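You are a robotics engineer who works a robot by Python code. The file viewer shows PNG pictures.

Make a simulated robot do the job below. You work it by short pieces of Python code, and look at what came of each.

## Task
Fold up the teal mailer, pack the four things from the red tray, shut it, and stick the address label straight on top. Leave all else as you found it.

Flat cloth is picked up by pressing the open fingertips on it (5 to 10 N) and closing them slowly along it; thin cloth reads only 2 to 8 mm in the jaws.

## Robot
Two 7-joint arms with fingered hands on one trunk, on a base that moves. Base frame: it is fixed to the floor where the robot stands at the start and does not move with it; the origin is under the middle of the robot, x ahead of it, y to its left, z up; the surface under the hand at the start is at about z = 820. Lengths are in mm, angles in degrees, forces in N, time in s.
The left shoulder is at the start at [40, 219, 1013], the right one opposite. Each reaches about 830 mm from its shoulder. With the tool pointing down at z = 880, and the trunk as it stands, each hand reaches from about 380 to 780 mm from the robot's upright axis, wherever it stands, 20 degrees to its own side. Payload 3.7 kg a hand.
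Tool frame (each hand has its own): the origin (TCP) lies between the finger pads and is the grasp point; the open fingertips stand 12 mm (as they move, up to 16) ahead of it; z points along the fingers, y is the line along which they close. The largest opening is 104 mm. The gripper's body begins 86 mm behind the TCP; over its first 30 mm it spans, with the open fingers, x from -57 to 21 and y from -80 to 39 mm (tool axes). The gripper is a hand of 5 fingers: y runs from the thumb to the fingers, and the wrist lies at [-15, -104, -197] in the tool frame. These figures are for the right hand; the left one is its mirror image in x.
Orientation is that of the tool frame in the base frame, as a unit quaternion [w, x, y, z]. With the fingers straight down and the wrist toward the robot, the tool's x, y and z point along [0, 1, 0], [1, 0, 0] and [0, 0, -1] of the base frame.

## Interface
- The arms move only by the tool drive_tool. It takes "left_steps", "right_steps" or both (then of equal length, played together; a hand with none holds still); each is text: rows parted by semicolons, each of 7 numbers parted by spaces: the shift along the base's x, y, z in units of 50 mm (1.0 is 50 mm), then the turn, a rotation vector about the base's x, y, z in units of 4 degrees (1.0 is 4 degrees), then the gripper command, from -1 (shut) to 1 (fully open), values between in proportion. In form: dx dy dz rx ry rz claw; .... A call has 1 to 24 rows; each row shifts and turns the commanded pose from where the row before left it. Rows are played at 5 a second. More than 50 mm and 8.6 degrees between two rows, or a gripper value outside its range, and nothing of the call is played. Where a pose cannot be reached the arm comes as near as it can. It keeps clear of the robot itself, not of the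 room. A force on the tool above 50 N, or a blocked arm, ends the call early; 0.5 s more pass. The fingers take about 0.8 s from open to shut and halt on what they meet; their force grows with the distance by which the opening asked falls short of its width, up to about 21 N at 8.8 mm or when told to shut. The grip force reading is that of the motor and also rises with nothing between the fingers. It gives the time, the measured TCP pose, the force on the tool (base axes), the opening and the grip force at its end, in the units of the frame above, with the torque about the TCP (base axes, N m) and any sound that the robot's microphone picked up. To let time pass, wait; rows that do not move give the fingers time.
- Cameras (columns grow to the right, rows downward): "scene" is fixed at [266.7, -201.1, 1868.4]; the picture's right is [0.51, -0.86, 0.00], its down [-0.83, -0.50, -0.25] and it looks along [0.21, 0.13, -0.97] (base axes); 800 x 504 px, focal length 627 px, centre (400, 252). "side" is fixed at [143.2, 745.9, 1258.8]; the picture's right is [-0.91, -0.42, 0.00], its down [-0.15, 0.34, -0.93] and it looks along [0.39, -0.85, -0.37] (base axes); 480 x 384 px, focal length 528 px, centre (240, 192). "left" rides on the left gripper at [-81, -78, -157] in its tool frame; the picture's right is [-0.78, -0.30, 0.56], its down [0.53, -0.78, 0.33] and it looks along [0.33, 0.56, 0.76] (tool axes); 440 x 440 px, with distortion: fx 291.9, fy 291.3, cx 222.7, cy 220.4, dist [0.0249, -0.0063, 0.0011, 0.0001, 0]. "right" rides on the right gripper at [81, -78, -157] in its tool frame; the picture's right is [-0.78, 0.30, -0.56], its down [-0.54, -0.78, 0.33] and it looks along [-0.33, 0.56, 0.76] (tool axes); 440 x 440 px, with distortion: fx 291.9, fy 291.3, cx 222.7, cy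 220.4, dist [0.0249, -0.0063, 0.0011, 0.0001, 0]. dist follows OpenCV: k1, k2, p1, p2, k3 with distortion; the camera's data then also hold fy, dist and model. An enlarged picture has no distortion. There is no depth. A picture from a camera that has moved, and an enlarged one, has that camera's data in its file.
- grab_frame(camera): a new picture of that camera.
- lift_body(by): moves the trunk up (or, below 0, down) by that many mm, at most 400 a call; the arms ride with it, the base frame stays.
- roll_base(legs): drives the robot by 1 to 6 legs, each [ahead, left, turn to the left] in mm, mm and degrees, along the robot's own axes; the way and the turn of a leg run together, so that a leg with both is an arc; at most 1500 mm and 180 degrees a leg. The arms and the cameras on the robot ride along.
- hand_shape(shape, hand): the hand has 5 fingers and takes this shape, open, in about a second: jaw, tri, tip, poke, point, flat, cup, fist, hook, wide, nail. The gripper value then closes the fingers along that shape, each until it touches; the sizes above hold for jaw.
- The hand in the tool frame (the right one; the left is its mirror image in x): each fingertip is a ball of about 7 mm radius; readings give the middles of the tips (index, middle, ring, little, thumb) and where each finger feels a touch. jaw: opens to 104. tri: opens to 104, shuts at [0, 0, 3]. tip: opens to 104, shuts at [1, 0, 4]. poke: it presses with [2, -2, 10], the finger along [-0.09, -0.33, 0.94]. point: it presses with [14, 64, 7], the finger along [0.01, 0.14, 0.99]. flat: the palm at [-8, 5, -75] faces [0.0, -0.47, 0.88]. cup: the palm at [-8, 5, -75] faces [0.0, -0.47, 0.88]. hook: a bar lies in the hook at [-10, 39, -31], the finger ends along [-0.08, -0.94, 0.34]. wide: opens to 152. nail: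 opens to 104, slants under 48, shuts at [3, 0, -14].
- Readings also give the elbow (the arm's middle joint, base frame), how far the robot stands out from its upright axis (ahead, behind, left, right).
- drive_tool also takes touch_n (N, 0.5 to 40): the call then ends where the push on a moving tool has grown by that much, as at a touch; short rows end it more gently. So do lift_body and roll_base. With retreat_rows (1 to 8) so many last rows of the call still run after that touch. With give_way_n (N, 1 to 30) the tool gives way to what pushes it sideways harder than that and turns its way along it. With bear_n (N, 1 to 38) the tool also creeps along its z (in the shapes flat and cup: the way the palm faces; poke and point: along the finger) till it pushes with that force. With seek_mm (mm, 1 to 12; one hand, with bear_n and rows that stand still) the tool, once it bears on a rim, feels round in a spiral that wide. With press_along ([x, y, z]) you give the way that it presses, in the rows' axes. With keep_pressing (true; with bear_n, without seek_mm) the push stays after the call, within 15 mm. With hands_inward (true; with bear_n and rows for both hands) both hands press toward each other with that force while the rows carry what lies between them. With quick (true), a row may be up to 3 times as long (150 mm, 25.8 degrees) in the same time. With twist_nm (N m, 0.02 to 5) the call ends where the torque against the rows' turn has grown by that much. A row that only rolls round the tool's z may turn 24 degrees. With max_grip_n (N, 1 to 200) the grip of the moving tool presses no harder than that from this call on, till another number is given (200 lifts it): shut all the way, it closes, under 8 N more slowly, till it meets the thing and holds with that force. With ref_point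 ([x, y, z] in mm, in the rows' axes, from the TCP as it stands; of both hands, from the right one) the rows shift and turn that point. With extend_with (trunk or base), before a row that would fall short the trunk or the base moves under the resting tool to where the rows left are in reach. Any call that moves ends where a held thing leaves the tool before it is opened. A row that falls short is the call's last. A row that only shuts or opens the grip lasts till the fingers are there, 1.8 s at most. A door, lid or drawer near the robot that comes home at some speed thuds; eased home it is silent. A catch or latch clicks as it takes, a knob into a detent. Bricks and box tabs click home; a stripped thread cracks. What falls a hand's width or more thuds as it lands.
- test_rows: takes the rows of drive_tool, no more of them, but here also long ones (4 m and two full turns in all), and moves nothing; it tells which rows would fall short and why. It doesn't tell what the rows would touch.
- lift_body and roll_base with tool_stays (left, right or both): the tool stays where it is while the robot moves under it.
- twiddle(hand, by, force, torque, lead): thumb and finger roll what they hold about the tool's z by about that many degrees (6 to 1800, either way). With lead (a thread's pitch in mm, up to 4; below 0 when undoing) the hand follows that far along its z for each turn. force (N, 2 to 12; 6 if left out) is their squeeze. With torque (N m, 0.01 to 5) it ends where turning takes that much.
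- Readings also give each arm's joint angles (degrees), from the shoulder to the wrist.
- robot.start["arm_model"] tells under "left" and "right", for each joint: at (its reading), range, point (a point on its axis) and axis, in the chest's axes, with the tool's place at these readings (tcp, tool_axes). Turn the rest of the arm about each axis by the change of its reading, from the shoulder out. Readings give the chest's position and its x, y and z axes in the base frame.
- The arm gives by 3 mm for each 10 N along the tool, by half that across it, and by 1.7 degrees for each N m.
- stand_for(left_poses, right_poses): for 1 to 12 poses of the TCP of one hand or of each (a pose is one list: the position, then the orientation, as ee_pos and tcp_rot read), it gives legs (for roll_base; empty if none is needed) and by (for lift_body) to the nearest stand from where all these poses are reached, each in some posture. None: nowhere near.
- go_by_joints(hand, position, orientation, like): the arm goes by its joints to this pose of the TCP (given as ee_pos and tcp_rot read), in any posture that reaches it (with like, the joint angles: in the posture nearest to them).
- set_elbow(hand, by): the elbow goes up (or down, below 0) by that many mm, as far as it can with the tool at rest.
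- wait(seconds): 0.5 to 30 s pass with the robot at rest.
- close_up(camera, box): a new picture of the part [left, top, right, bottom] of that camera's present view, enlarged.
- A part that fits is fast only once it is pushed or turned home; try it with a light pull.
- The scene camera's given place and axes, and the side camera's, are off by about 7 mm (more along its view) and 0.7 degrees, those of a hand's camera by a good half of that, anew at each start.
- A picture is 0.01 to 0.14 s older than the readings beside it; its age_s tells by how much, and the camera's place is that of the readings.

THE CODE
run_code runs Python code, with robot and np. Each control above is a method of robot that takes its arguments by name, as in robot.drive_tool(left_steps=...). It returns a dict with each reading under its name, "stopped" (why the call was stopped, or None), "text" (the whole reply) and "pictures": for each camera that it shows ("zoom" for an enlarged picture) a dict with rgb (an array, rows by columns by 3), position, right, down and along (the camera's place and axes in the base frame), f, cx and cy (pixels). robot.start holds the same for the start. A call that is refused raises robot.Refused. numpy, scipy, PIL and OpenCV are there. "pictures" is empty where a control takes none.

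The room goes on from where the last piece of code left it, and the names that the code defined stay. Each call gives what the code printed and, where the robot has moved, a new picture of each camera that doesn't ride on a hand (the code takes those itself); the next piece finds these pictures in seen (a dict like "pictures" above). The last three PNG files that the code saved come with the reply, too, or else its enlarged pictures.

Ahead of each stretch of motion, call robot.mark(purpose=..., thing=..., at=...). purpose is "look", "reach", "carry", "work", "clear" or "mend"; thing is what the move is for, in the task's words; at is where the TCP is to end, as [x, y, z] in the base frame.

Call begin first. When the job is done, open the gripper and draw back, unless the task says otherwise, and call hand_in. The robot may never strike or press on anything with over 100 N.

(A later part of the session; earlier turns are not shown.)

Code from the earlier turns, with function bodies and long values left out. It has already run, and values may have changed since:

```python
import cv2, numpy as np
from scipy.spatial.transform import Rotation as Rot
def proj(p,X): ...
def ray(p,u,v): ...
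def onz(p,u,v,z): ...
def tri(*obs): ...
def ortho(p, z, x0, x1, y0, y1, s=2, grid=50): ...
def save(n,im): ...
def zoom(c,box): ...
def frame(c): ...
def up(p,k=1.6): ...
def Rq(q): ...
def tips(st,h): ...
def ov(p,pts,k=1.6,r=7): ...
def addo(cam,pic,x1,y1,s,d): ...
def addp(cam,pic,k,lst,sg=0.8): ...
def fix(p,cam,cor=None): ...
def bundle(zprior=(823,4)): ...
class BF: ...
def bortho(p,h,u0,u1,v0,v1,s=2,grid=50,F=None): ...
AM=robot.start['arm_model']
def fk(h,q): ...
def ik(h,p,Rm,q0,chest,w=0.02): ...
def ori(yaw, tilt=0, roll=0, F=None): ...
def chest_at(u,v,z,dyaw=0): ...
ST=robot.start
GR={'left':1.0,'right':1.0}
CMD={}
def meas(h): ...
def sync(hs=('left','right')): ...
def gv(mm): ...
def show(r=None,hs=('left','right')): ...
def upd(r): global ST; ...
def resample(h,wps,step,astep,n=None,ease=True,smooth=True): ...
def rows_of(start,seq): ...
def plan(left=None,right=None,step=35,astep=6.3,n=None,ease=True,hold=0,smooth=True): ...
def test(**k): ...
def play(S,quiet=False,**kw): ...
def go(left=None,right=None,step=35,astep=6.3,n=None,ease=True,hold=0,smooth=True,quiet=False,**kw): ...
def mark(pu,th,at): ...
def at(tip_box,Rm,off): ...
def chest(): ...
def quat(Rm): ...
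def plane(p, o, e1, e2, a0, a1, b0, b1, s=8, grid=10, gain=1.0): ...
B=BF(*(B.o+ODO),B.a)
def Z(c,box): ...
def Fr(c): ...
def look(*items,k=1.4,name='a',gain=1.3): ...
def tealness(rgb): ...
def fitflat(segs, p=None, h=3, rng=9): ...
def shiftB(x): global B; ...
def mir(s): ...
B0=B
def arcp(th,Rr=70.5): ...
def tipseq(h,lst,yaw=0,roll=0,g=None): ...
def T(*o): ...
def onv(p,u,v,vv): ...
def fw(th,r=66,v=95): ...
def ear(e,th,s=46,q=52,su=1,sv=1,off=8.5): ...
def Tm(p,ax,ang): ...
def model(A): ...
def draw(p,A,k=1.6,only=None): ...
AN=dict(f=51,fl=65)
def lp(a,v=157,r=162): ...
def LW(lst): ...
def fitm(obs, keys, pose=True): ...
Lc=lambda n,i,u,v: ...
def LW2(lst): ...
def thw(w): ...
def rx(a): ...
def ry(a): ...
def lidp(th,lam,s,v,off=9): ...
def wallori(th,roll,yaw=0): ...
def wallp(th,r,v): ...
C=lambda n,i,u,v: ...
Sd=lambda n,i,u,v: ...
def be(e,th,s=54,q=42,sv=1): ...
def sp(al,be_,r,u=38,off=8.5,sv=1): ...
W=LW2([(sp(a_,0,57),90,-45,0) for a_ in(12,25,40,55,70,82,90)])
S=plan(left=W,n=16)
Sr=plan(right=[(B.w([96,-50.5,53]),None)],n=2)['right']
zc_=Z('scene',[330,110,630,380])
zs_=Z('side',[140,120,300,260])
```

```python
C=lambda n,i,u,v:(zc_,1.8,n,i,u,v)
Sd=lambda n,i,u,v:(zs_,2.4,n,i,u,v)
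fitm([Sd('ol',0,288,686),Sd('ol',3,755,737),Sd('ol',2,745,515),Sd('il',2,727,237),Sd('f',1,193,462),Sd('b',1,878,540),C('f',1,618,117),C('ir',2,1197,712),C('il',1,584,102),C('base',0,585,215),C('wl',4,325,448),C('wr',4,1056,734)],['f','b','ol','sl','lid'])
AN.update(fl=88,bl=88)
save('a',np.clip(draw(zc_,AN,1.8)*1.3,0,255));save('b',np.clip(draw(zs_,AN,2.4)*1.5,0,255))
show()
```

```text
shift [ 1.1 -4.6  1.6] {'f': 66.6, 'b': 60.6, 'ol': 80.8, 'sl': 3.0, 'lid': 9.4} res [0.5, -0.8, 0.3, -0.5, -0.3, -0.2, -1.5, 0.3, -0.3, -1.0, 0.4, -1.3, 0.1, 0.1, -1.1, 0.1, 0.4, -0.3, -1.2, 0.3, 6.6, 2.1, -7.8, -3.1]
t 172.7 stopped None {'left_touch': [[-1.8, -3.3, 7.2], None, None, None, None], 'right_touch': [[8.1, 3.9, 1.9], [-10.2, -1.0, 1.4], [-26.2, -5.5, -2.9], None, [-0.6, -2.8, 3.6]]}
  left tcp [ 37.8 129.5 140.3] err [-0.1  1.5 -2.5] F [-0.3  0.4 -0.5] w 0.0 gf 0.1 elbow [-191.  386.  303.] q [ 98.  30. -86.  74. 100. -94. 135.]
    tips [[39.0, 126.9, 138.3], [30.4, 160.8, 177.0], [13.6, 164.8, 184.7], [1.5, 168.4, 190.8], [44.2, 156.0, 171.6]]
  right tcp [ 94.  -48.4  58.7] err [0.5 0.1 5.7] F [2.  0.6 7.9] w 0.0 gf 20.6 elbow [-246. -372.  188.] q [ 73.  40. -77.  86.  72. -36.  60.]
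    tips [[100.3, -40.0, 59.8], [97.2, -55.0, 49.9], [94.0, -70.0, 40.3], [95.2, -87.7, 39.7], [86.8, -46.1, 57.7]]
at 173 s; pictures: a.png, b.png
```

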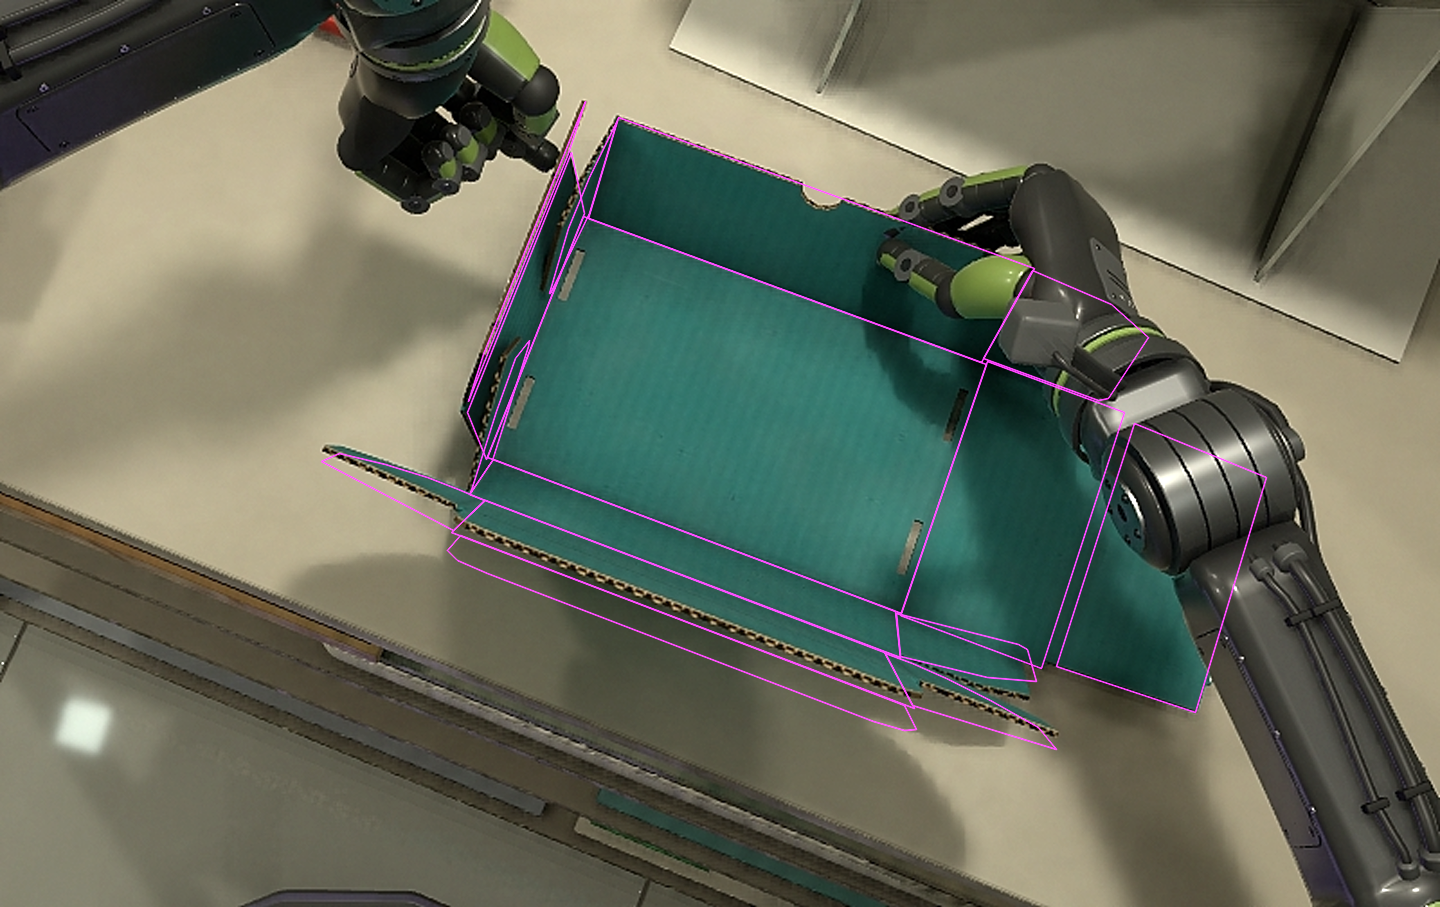

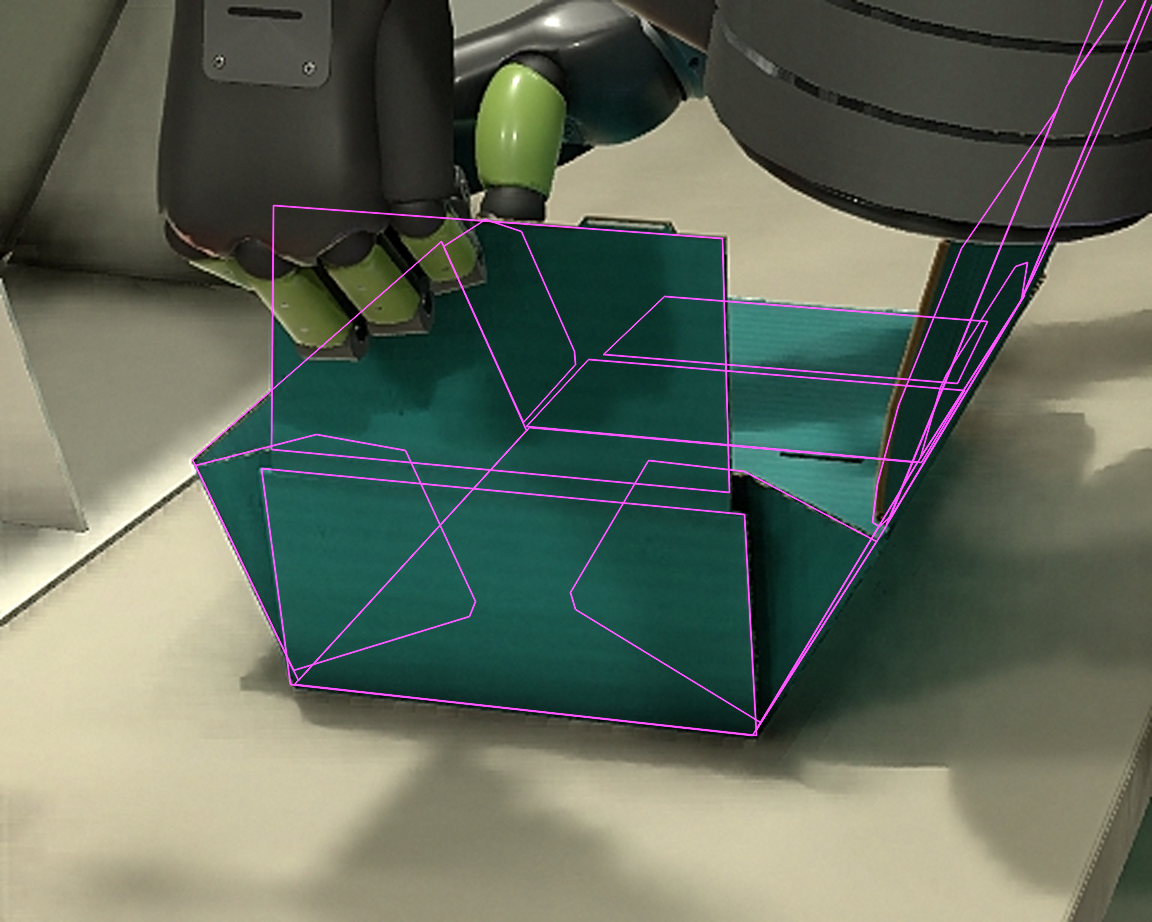

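```python
AN.update(b=55,lid=24,fl=80,bl=80)
Rr=CMD['right'][1]
Wr=[(B.w([85,-48.4,55.3]),ry(-4)@Rr),(B.w([76.5,-48.4,56.3]),ry(-8)@Rr)]
W=LW2([(sp(90,0,57,u=44),90,-45,0),(sp(90,15,57,u=50),90,-45,0),(sp(90,32,57,u=53),90,-45,0),(sp(90,50,57,u=53),90,-45,0)])
mark('work','left side wall of the mailer',W[-1][0])
S=plan(left=W,n=12,hold=2)
Sr=plan(right=Wr,n=5)['right'];S['right']=Sr+[Sr[-1]]*9
r=play(S)
zc_=Z('scene',[330,110,630,380]);zs_=Z('side',[140,120,300,260])
AN.update(f=84,ol=90,sl=25,il=25,fl=90,bl=90)
save('a',np.clip(draw(zc_,AN,1.8)*1.3,0,255));save('b',np.clip(draw(zs_,AN,2.4)*1.5,0,255))
```

```text
t 175.6 stopped None {'left_mean force': [0.65, 1.81, 1.57], 'left_touch': [[-5.2, -5.0, 8.1], None, None, None, None], 'right_mean force': [3.26, 0.24, 8.87], 'right_touch': [[6.4, 1.9, 3.2], [-10.6, -1.1, 1.2], [-26.9, -2.8, -1.0], None, [0.2, -2.3, 2.5]]}
  left tcp [ 50.6  76.  128.6] err [0.1 1.1 0.3] F [1.3 1.6 1.5] w 0.0 gf 0.1 elbow [-175.  347.  299.] q [ 98.  21. -87.  67. 100. -92. 138.]
    tips [[53.9, 72.1, 132.5], [42.5, 107.1, 165.2], [25.6, 110.7, 173.0], [13.4, 114.1, 179.1], [56.4, 102.7, 159.9]]
  right tcp [ 78.8 -48.6  61.8] err [ 2.3 -0.2  5.5] F [ 2.5 -0.7  9.1] w 0.0 gf 21.9 elbow [-270. -392.  177.] q [ 69.  44. -75.  95.  56. -31.  70.]
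    tips [[84.2, -41.3, 64.1], [83.8, -55.5, 53.5], [82.2, -69.5, 43.2], [83.6, -88.9, 42.4], [71.8, -46.3, 59.8]]
at 176 s; pictures: scene, side, a.png, b.png
```

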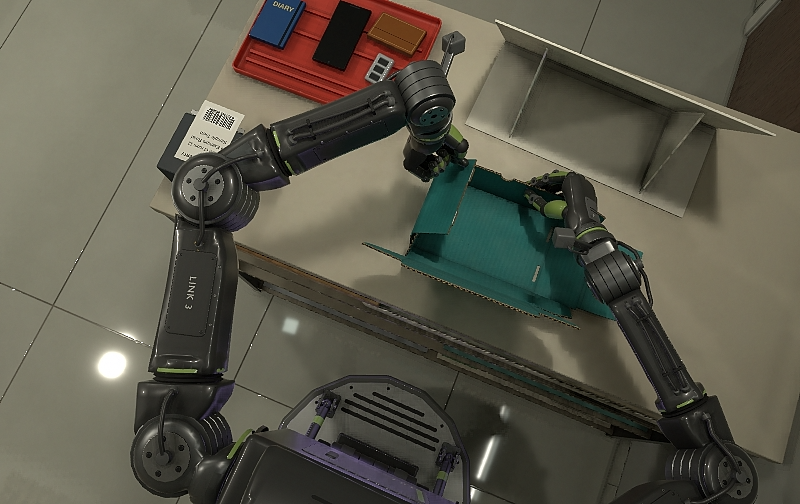

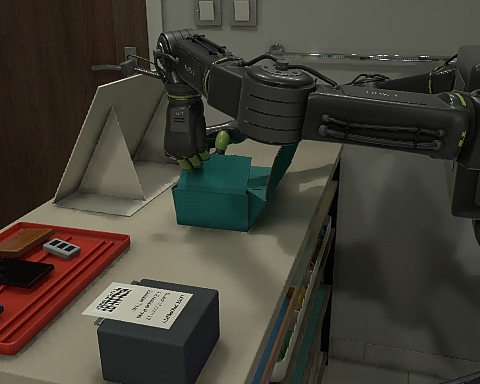

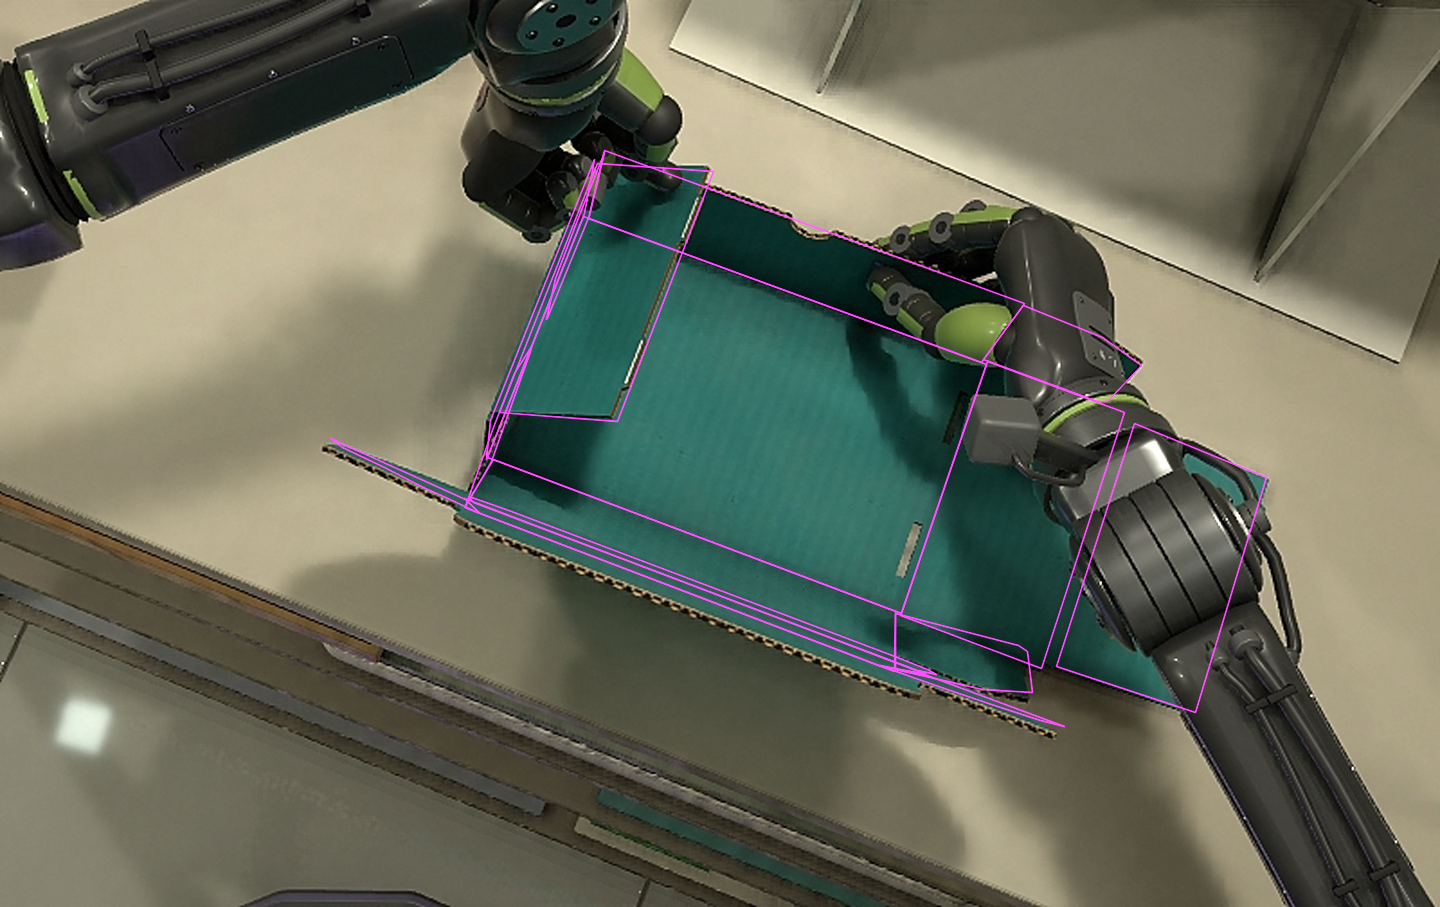

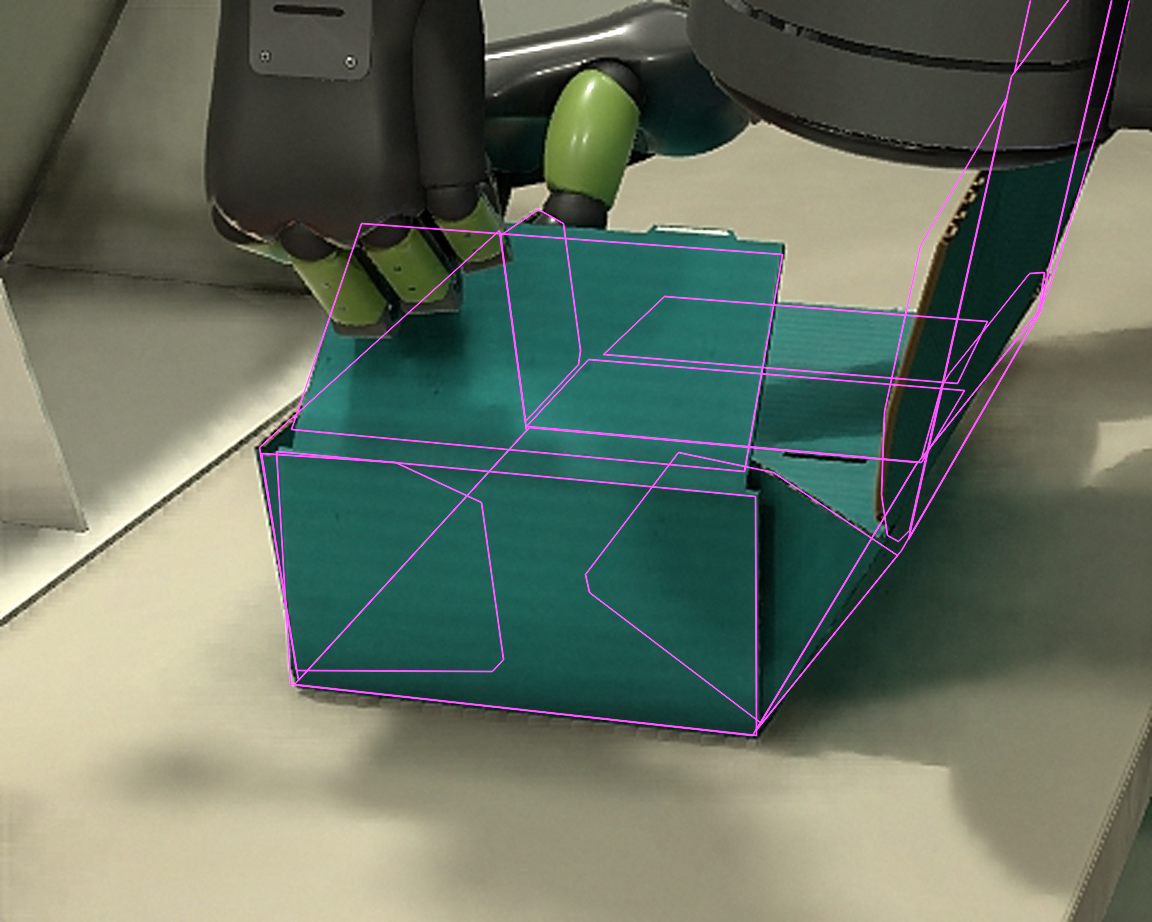

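```python
W=LW2([(sp(90,62,57,u=50),90,-45,0),(sp(90,75,57,u=47),90,-45,0),(sp(90,88,57,u=45),90,-45,0)])
mark('work','left side wall of the mailer',W[-1][0])
r=go(left=W,n=9,hold=2,ease=False,touch_n=4)
zc_=Z('scene',[330,110,630,380]);zs_=Z('side',[140,120,300,260])
AN.update(f=84,ol=90,sl=43,il=43,b=60,lid=20)
save('a',np.clip(draw(zc_,AN,1.8)*1.3,0,255));save('b',np.clip(draw(zs_,AN,2.4)*1.5,0,255));show(hs=['right'])
```

```text
t 178.0 stopped stopped in row 9 (left hand): the force on the tool changed by as much as was asked; the commanded pose now lies on the row's line, as far along as the tool got {'left_touch': [[-7.5, -7.7, 6.9], None, None, None, None], 'right_touch': [[6.6, 1.9, 2.7], [-10.3, -0.9, 1.0], [-27.0, -3.3, -1.9], None, [0.2, -2.7, 2.8]]}
  left tcp [ 43.2  56.3 103.8] err [0. 0. 0.] F [0.3 0.4 4.4] w 0.0 gf 0.1 elbow [-172.  340.  288.] q [ 95.  20. -88.  70.  98. -89. 142.]
    tips [[47.3, 51.5, 111.3], [35.0, 87.6, 140.3], [18.1, 91.2, 148.0], [5.9, 94.6, 154.0], [48.9, 83.1, 135.0]]
t 178.0 stopped stopped in row 9 (left hand): the force on the tool changed by as much as was asked; the commanded pose now lies on the row's line, as far along as the tool got {'left_touch': [[-7.5, -7.7, 6.9], None, None, None, None], 'right_touch': [[6.6, 1.9, 2.7], [-10.3, -0.9, 1.0], [-27.0, -3.3, -1.9], None, [0.2, -2.7, 2.8]]}
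  right tcp [ 77.9 -49.6  65.2] err [ 1.4 -1.2  8.9] F [0.6 0.6 2.5] w 0.0 gf 21.0 elbow [-269. -392.  177.] q [ 69.  44. -75.  95.  56. -31.  70.]
    tips [[82.7, -42.5, 67.1], [82.3, -56.3, 56.2], [81.4, -70.4, 46.6], [82.7, -89.8, 45.8], [70.3, -47.4, 62.3]]
at 178 s; pictures: scene, side, a.png, b.png
```

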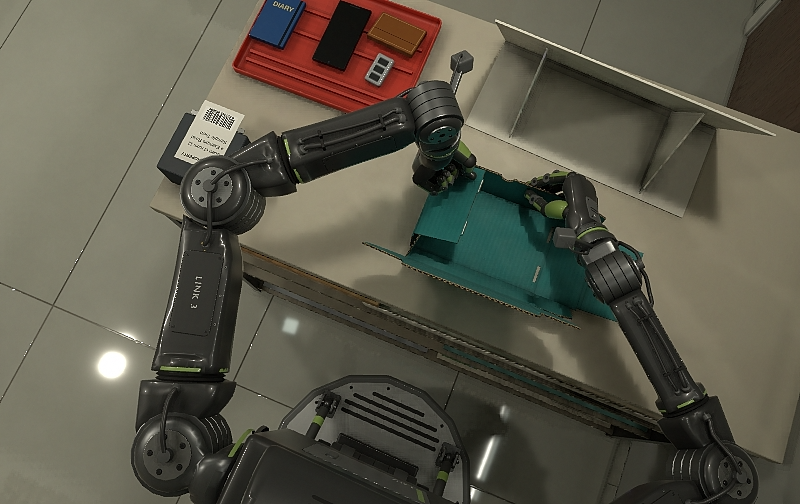

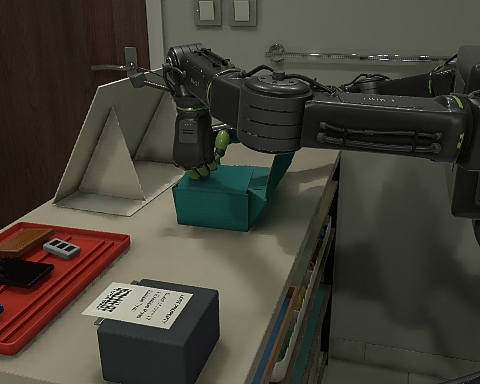

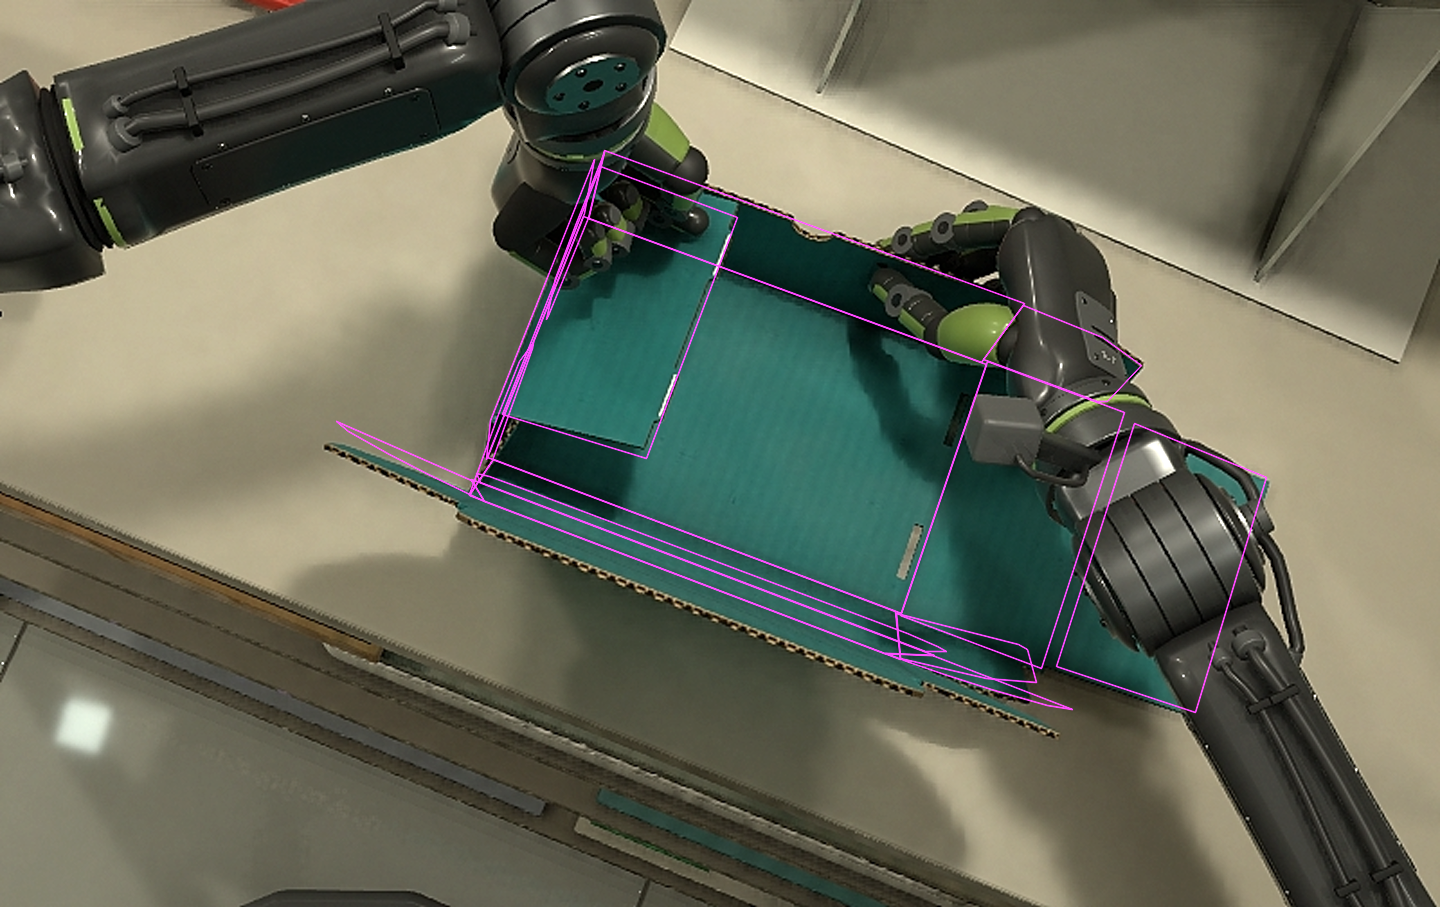

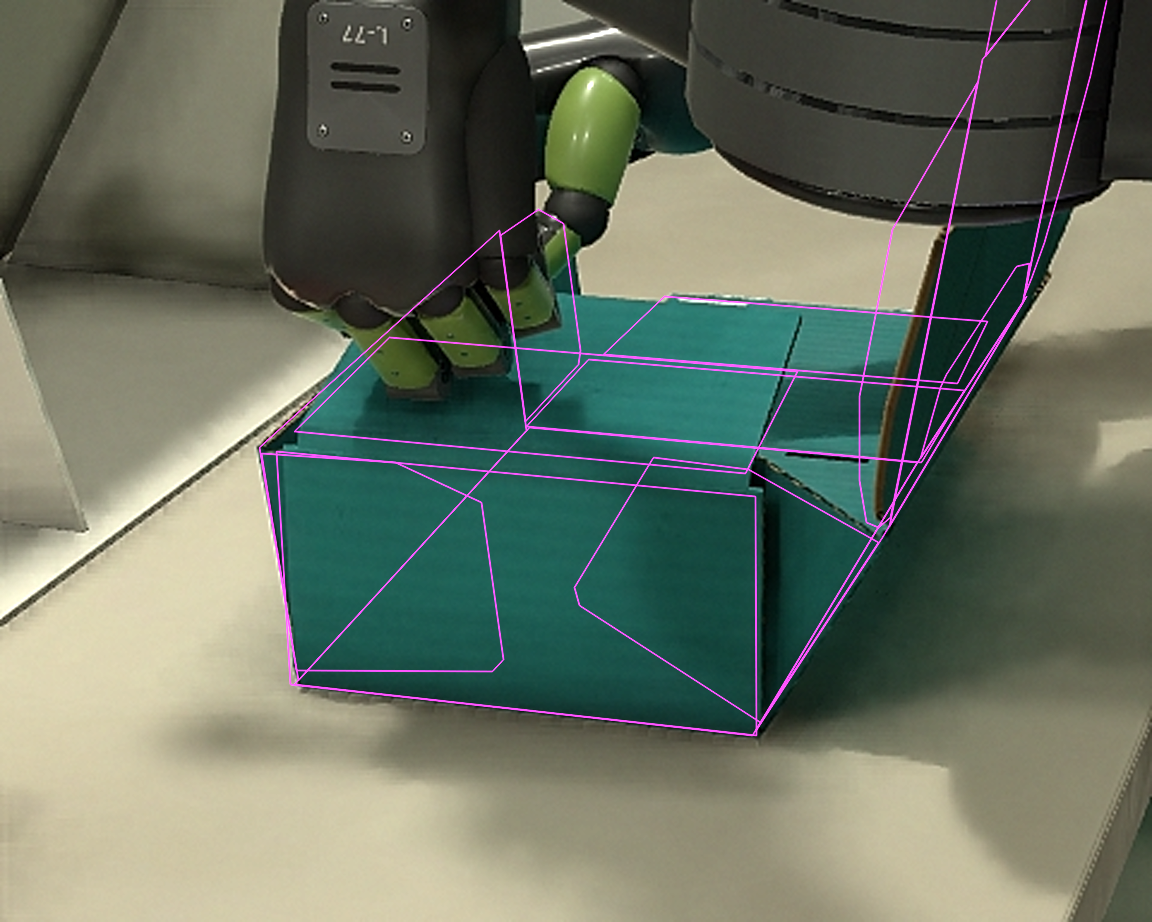

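```python
sync()
print('tray corners in B',B.l(B0.w([[97,197,0],[97,523,0],[337,197,0]])).round(0))
print(AM['left']['range'])
def hp(Pt,Pf,roll=0):
    Pt=np.array(Pt,float);Pf=np.array(Pf,float);d=Pf-Pt;L=np.linalg.norm(d)
    Rm=ori(np.degrees(np.arctan2(d[1],d[0])),np.degrees(np.arcsin(d[2]/L)))@Rot.from_euler('y',roll,degrees=True).as_matrix()
    return (B.w((Pt+Pf)/2)-3*Rm[:,2],Rm,L-14)
def jt(P,h='left'):
    p,Rm,w=P;s=1 if h=='left' else -1;y=w/2+7
    X=np.array([[-6*s,y,3.5],[11*s,y,4],[27.5*s,y+1,0],[43*s,y,-15],[0,-y,2.6],[15*s,-104,-197],[-81*s,-78,-157]])
    return B.l(p+X@Rm.T)
def info(P,h='left',q0=None):
    q,e_,pts=ik(h,P[0],P[1],np.array(ST[h+'_joint angles']) if q0 is None else q0,chest())
    print('w %.0f'%P[2],jt(P,h).round(0).astype(int).tolist(),'q',q.round(0).astype(int).tolist(),'e %.1f'%e_,'elb',B.l(pts[3]).round(0));return q
for ro in(0,-15,15):
    print('roll',ro)
    for Pt,Pf in [((48,181,107),(91,224,64)),((50,68,103),(91.4,106,62)),((48,64,78),(91,106,50)),((42,74,52),(62,124,36)),((40,98.6,38),(44,122.5,32))]:
        info(hp(Pt,Pf,ro))
```

```text
tray corners in B [[115. 218.   0.]
 [123. 544.   0.]
 [355. 211.   0.]]
[[-66.0, 170.0], [-23.0, 147.0], [-147.0, 147.0], [2.0, 144.0], [-164.0, 164.0], [-115.0, 115.0], [-172.0, 172.0]]
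roll 0
w 60 [[95, 220, 64], [83, 231, 63], [73, 245, 66], [68, 262, 79], [48, 181, 107], [80, 235, 309], [147, 166, 261]] q [96, 26, -92, 55, 93, -93, 76] e 0.0 elb [-180.  368.  291.]
w 56 [[95, 101, 62], [84, 114, 61], [75, 128, 64], [70, 145, 77], [50, 68, 103], [86, 121, 305], [149, 48, 258]] q [95, 9, -92, 45, 94, -93, 79] e 0.0 elb [-161.  280.  289.]
w 52 [[95, 102, 50], [83, 114, 49], [73, 127, 52], [66, 142, 66], [48, 64, 78], [52, 89, 289], [124, 25, 242]] q [97, 11, -98, 57, 87, -89, 92] e 0.0 elb [-162.  289.  295.]
w 42 [[68, 122, 36], [52, 128, 35], [37, 136, 39], [24, 145, 53], [42, 74, 52], [22, 65, 265], [116, 42, 220]] q [97, 11, -102, 66, 84, -94, 123] e 0.0 elb [-163.  291.  297.]
w 11 [[50, 121, 32], [33, 124, 31], [17, 129, 35], [2, 134, 49], [40, 99, 38], [18, 61, 254], [116, 60, 209]] q [97, 11, -103, 66, 85, -98, 136] e 0.0 elb [-162.  289.  293.]
roll -15
w 60 [[96, 220, 65], [82, 230, 61], [71, 242, 60], [61, 259, 69], [48, 181, 107], [40, 267, 300], [122, 203, 274]] q [94, 37, -89, 72, 91, -82, 90] e 0.0 elb [-207.  424.  279.]
w 56 [[96, 102, 63], [83, 112, 59], [72, 125, 58], [63, 143, 67], [50, 68, 103], [46, 154, 297], [125, 87, 270]] q [94, 22, -90, 66, 91, -81, 97] e 0.0 elb [-173.  349.  280.]
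w 52 [[95, 102, 51], [83, 112, 47], [71, 125, 46], [61, 141, 56], [48, 64, 78], [13, 122, 280], [98, 61, 256]] q [96, 22, -96, 75, 82, -78, 108] e 0.0 elb [-174.  349.  289.]
w 42 [[68, 122, 37], [52, 127, 32], [37, 134, 32], [20, 143, 42], [42, 74, 52], [-27, 81, 255], [77, 62, 234]] q [98, 19, -102, 83, 75, -87, 142] e 0.0 elb [-170.  334.  296.]
w 11 [[50, 122, 33], [34, 123, 28], [17, 127, 28], [-1, 132, 38], [40, 99, 38], [-32, 67, 244], [73, 71, 224]] q [97, 17, -104, 83, 75, -93, 155] e 0.0 elb [-167.  322.  295.]
roll 15
w 60 [[94, 219, 62], [84, 232, 66], [77, 247, 72], [77, 262, 87], [48, 181, 107], [116, 197, 306], [164, 127, 240]] q [96, 11, -97, 32, 91, -102, 58] e 0.0 elb [-162.  289.  293.]
w 56 [[94, 101, 60], [85, 115, 64], [79, 130, 70], [79, 145, 85], [50, 68, 103], [120, 81, 303], [163, 9, 236]] q [95, -11, -96, 8, 90, -102, 53] e 7.8 elb [-172.  168.  283.]
w 52 [[94, 101, 48], [84, 114, 52], [77, 128, 59], [74, 141, 76], [48, 64, 78], [88, 51, 287], [143, -11, 218]] q [95, -5, -101, 29, 88, -99, 70] e 0.1 elb [-165.  201.  286.]
w 42 [[67, 121, 34], [52, 129, 38], [39, 137, 45], [31, 145, 63], [42, 74, 52], [70, 45, 263], [149, 20, 194]] q [95, -1, -103, 40, 87, -104, 102] e 0.0 elb [-161.  224.  283.]
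w 11 [[50, 121, 30], [33, 125, 34], [19, 130, 41], [9, 135, 60], [40, 99, 38], [70, 52, 251], [153, 48, 183]] q [94, 1, -103, 42, 89, -107, 114] e 0.0 elb [-160.  232.  277.]
at 178 s; pictures: none, as the robot has not moved
```

```python
R45=ori(45,-35)
W=LW2([((46,80,134),88,-44,0),((48,135,136),75,-42,0),((55,190,116),58,-38,0)])+[(B.w([66,240,96]),R45)]
mark('clear','left side wall of the mailer',W[-1][0])
S=plan(left=W,n=10)
Sr=plan(right=[(B.w([74,-49,56.5]),None)],n=3)['right'];S['right']=Sr+[Sr[-1]]*7
r=play(S)
zc_=Z('scene',[330,110,630,380]);zs_=Z('side',[140,120,300,260])
AN.update(f=87,ol=48,sl=18,il=18,fl=58,bl=60,b=57,lid=21)
save('a',np.clip(draw(zc_,AN,1.8)*1.3,0,255));save('b',np.clip(draw(zs_,AN,2.4)*1.5,0,255))
```

```text
t 180.5 stopped None {'right_touch': [[6.3, 2.0, 3.4], [-10.1, -0.4, 0.7], [-27.5, -4.1, -0.7], [-42.7, -4.2, -13.1], [0.4, -3.0, 3.4]]}
  left tcp [ 65.1 241.9  96.3] err [-0.9  1.9  0.3] F [-0.4  0.7  0.6] w 0.0 gf 0.1 elbow [-194.  395.  291.] q [ 96.  31. -89.  58.  90. -95.  74.]
    tips [[65.0, 239.7, 93.6], [76.1, 264.7, 138.0], [65.6, 278.0, 146.2], [58.4, 288.1, 152.9], [83.7, 252.5, 131.9]]
  right tcp [ 75.  -49.1  62.6] err [ 1.  -0.1  6.1] F [ 3.8 -1.4 12.6] w 0.4 gf 21.3 elbow [-270. -394.  173.] q [ 68.  44. -74.  95.  54. -30.  71.]
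    tips [[79.2, -41.1, 65.2], [80.4, -54.6, 55.1], [78.6, -69.9, 44.0], [79.9, -89.3, 43.0], [68.4, -46.4, 61.1]]
at 180 s; pictures: scene, side, a.png, b.png
```

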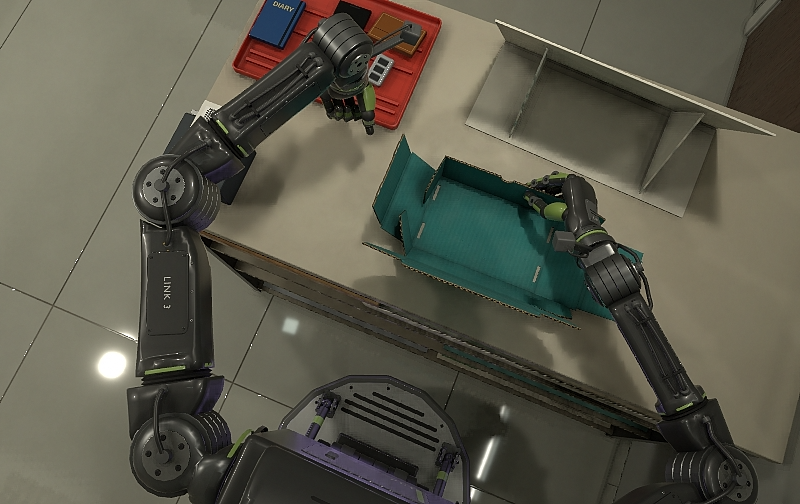

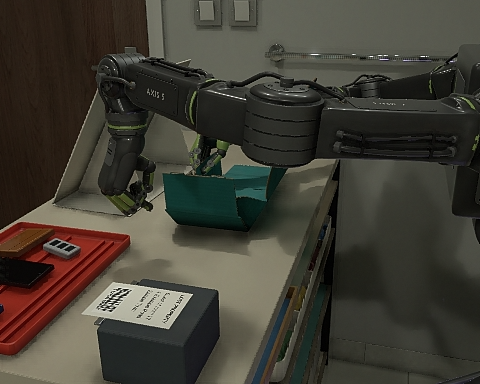

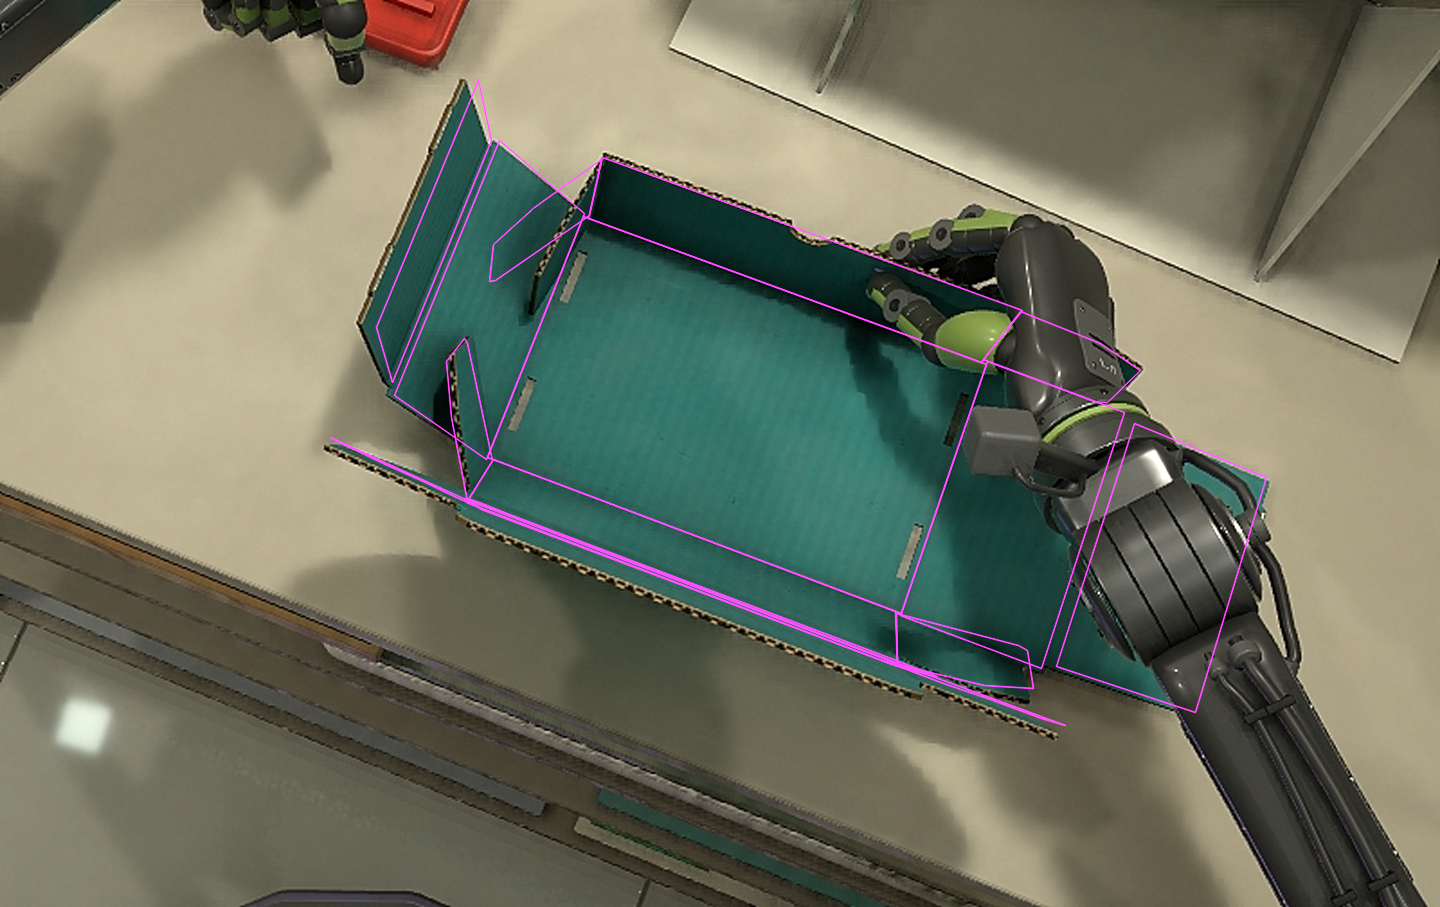

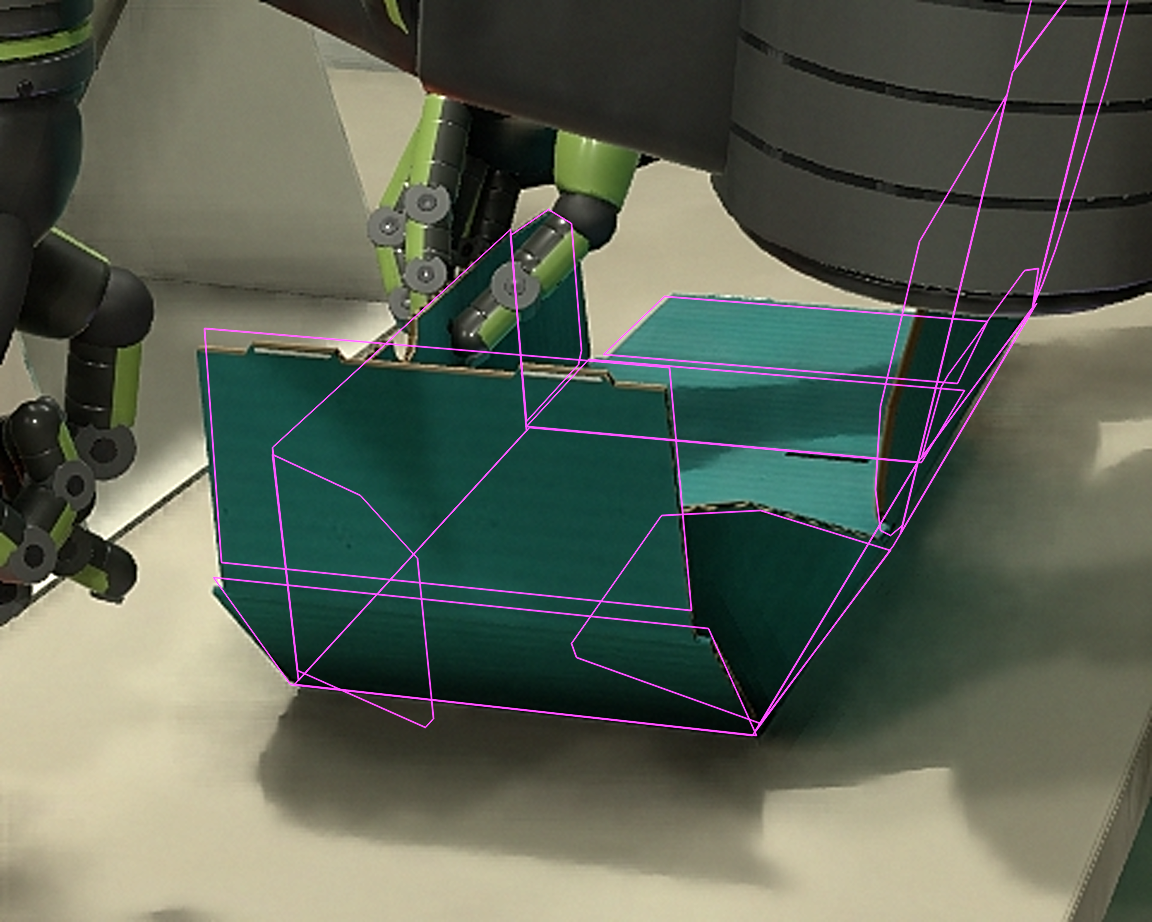

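```python
P0=hp((48,196,108),(91,239,65),-4)
mark('reach','left side wall of the mailer',P0[0])
r=upd(robot.hand_shape(shape='jaw',hand='left'));GR['left']=1.0;show(hs=['left'])
Wl=[P0,hp((48,178,110),(91,221,67),-4),hp((48,135,127),(92,177,84),-4),hp((49,92,124),(94,132,80),-4),hp((50,70,108),(96,110,63),-4)]
mark('work','left side wall of the mailer',Wl[-1][0])
r=go(left=Wl,n=14,hold=2);show(hs=['right'])
zc_=Z('scene',[330,110,630,380]);zs_=Z('side',[140,120,300,260])
AN.update(f=87,ol=90,sl=33,il=33,fl=90,bl=95)
save('a',np.clip(draw(zc_,AN,1.8)*1.3,0,255));save('b',np.clip(draw(zs_,AN,2.4)*1.5,0,255))
p=Fr('left');save('c',np.clip(up(p,1.8)*1.3,0,255))
```

```text
t 181.4 stopped None {'right_touch': [[6.7, 2.0, 2.2], [-10.5, -1.9, 0.8], [-27.4, -3.4, -1.0], None, [0.4, -2.9, 2.8]]}
  left tcp [ 65.6 241.9  95.8] err [-0.4  1.9 -0.2] F [ 1.  -0.4  0. ] w 95.2 gf 0.1 elbow [-194.  395.  291.] q [ 96.  31. -89.  58.  90. -95.  74.]
    tips [[101.8, 269.5, 60.6], [88.0, 279.3, 62.2], [73.3, 290.1, 65.6], [68.1, 307.3, 79.8], [32.6, 207.4, 126.8]]
t 185.1 stopped None {'left_mean force': [-0.03, 3.56, 3.37], 'left_touch': [None, None, None, None, [-1.1, -43.5, 10.6]], 'right_mean force': [3.53, -0.83, 12.27], 'right_touch': [[6.9, 2.1, 2.9], [-10.5, -1.5, 0.7], [-25.8, -2.7, -1.3], None, [0.3, -3.1, 2.4]]}
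  left tcp [73.7 93.2 88.6] err [-0.5  1.8  0.7] F [-0.4  4.3  4.1] w 60.4 gf 0.0 elbow [-164.  301.  284.] q [ 94.  13. -87.  49.  90. -92.  82.]
    tips [[99.1, 107.4, 63.1], [88.1, 120.0, 61.6], [78.9, 132.8, 64.6], [73.6, 151.3, 70.9], [47.6, 72.6, 109.8]]
t 185.1 stopped None {'left_mean force': [-0.03, 3.56, 3.37], 'left_touch': [None, None, None, None, [-1.1, -43.5, 10.6]], 'right_mean force': [3.53, -0.83, 12.27], 'right_touch': [[6.9, 2.1, 2.9], [-10.5, -1.5, 0.7], [-25.8, -2.7, -1.3], None, [0.3, -3.1, 2.4]]}
  right tcp [ 74.9 -49.   62.4] err [ 0.9 -0.   5.9] F [ 3.4 -1.8 12. ] w 0.3 gf 20.8 elbow [-271. -392.  174.] q [ 68.  44. -74.  95.  54. -30.  71.]
    tips [[79.1, -41.0, 65.0], [80.7, -55.5, 54.7], [79.6, -68.4, 44.7], [80.1, -90.0, 43.4], [68.3, -46.3, 60.9]]
at 185 s; pictures: scene, side, a.png, b.png, c.png
```

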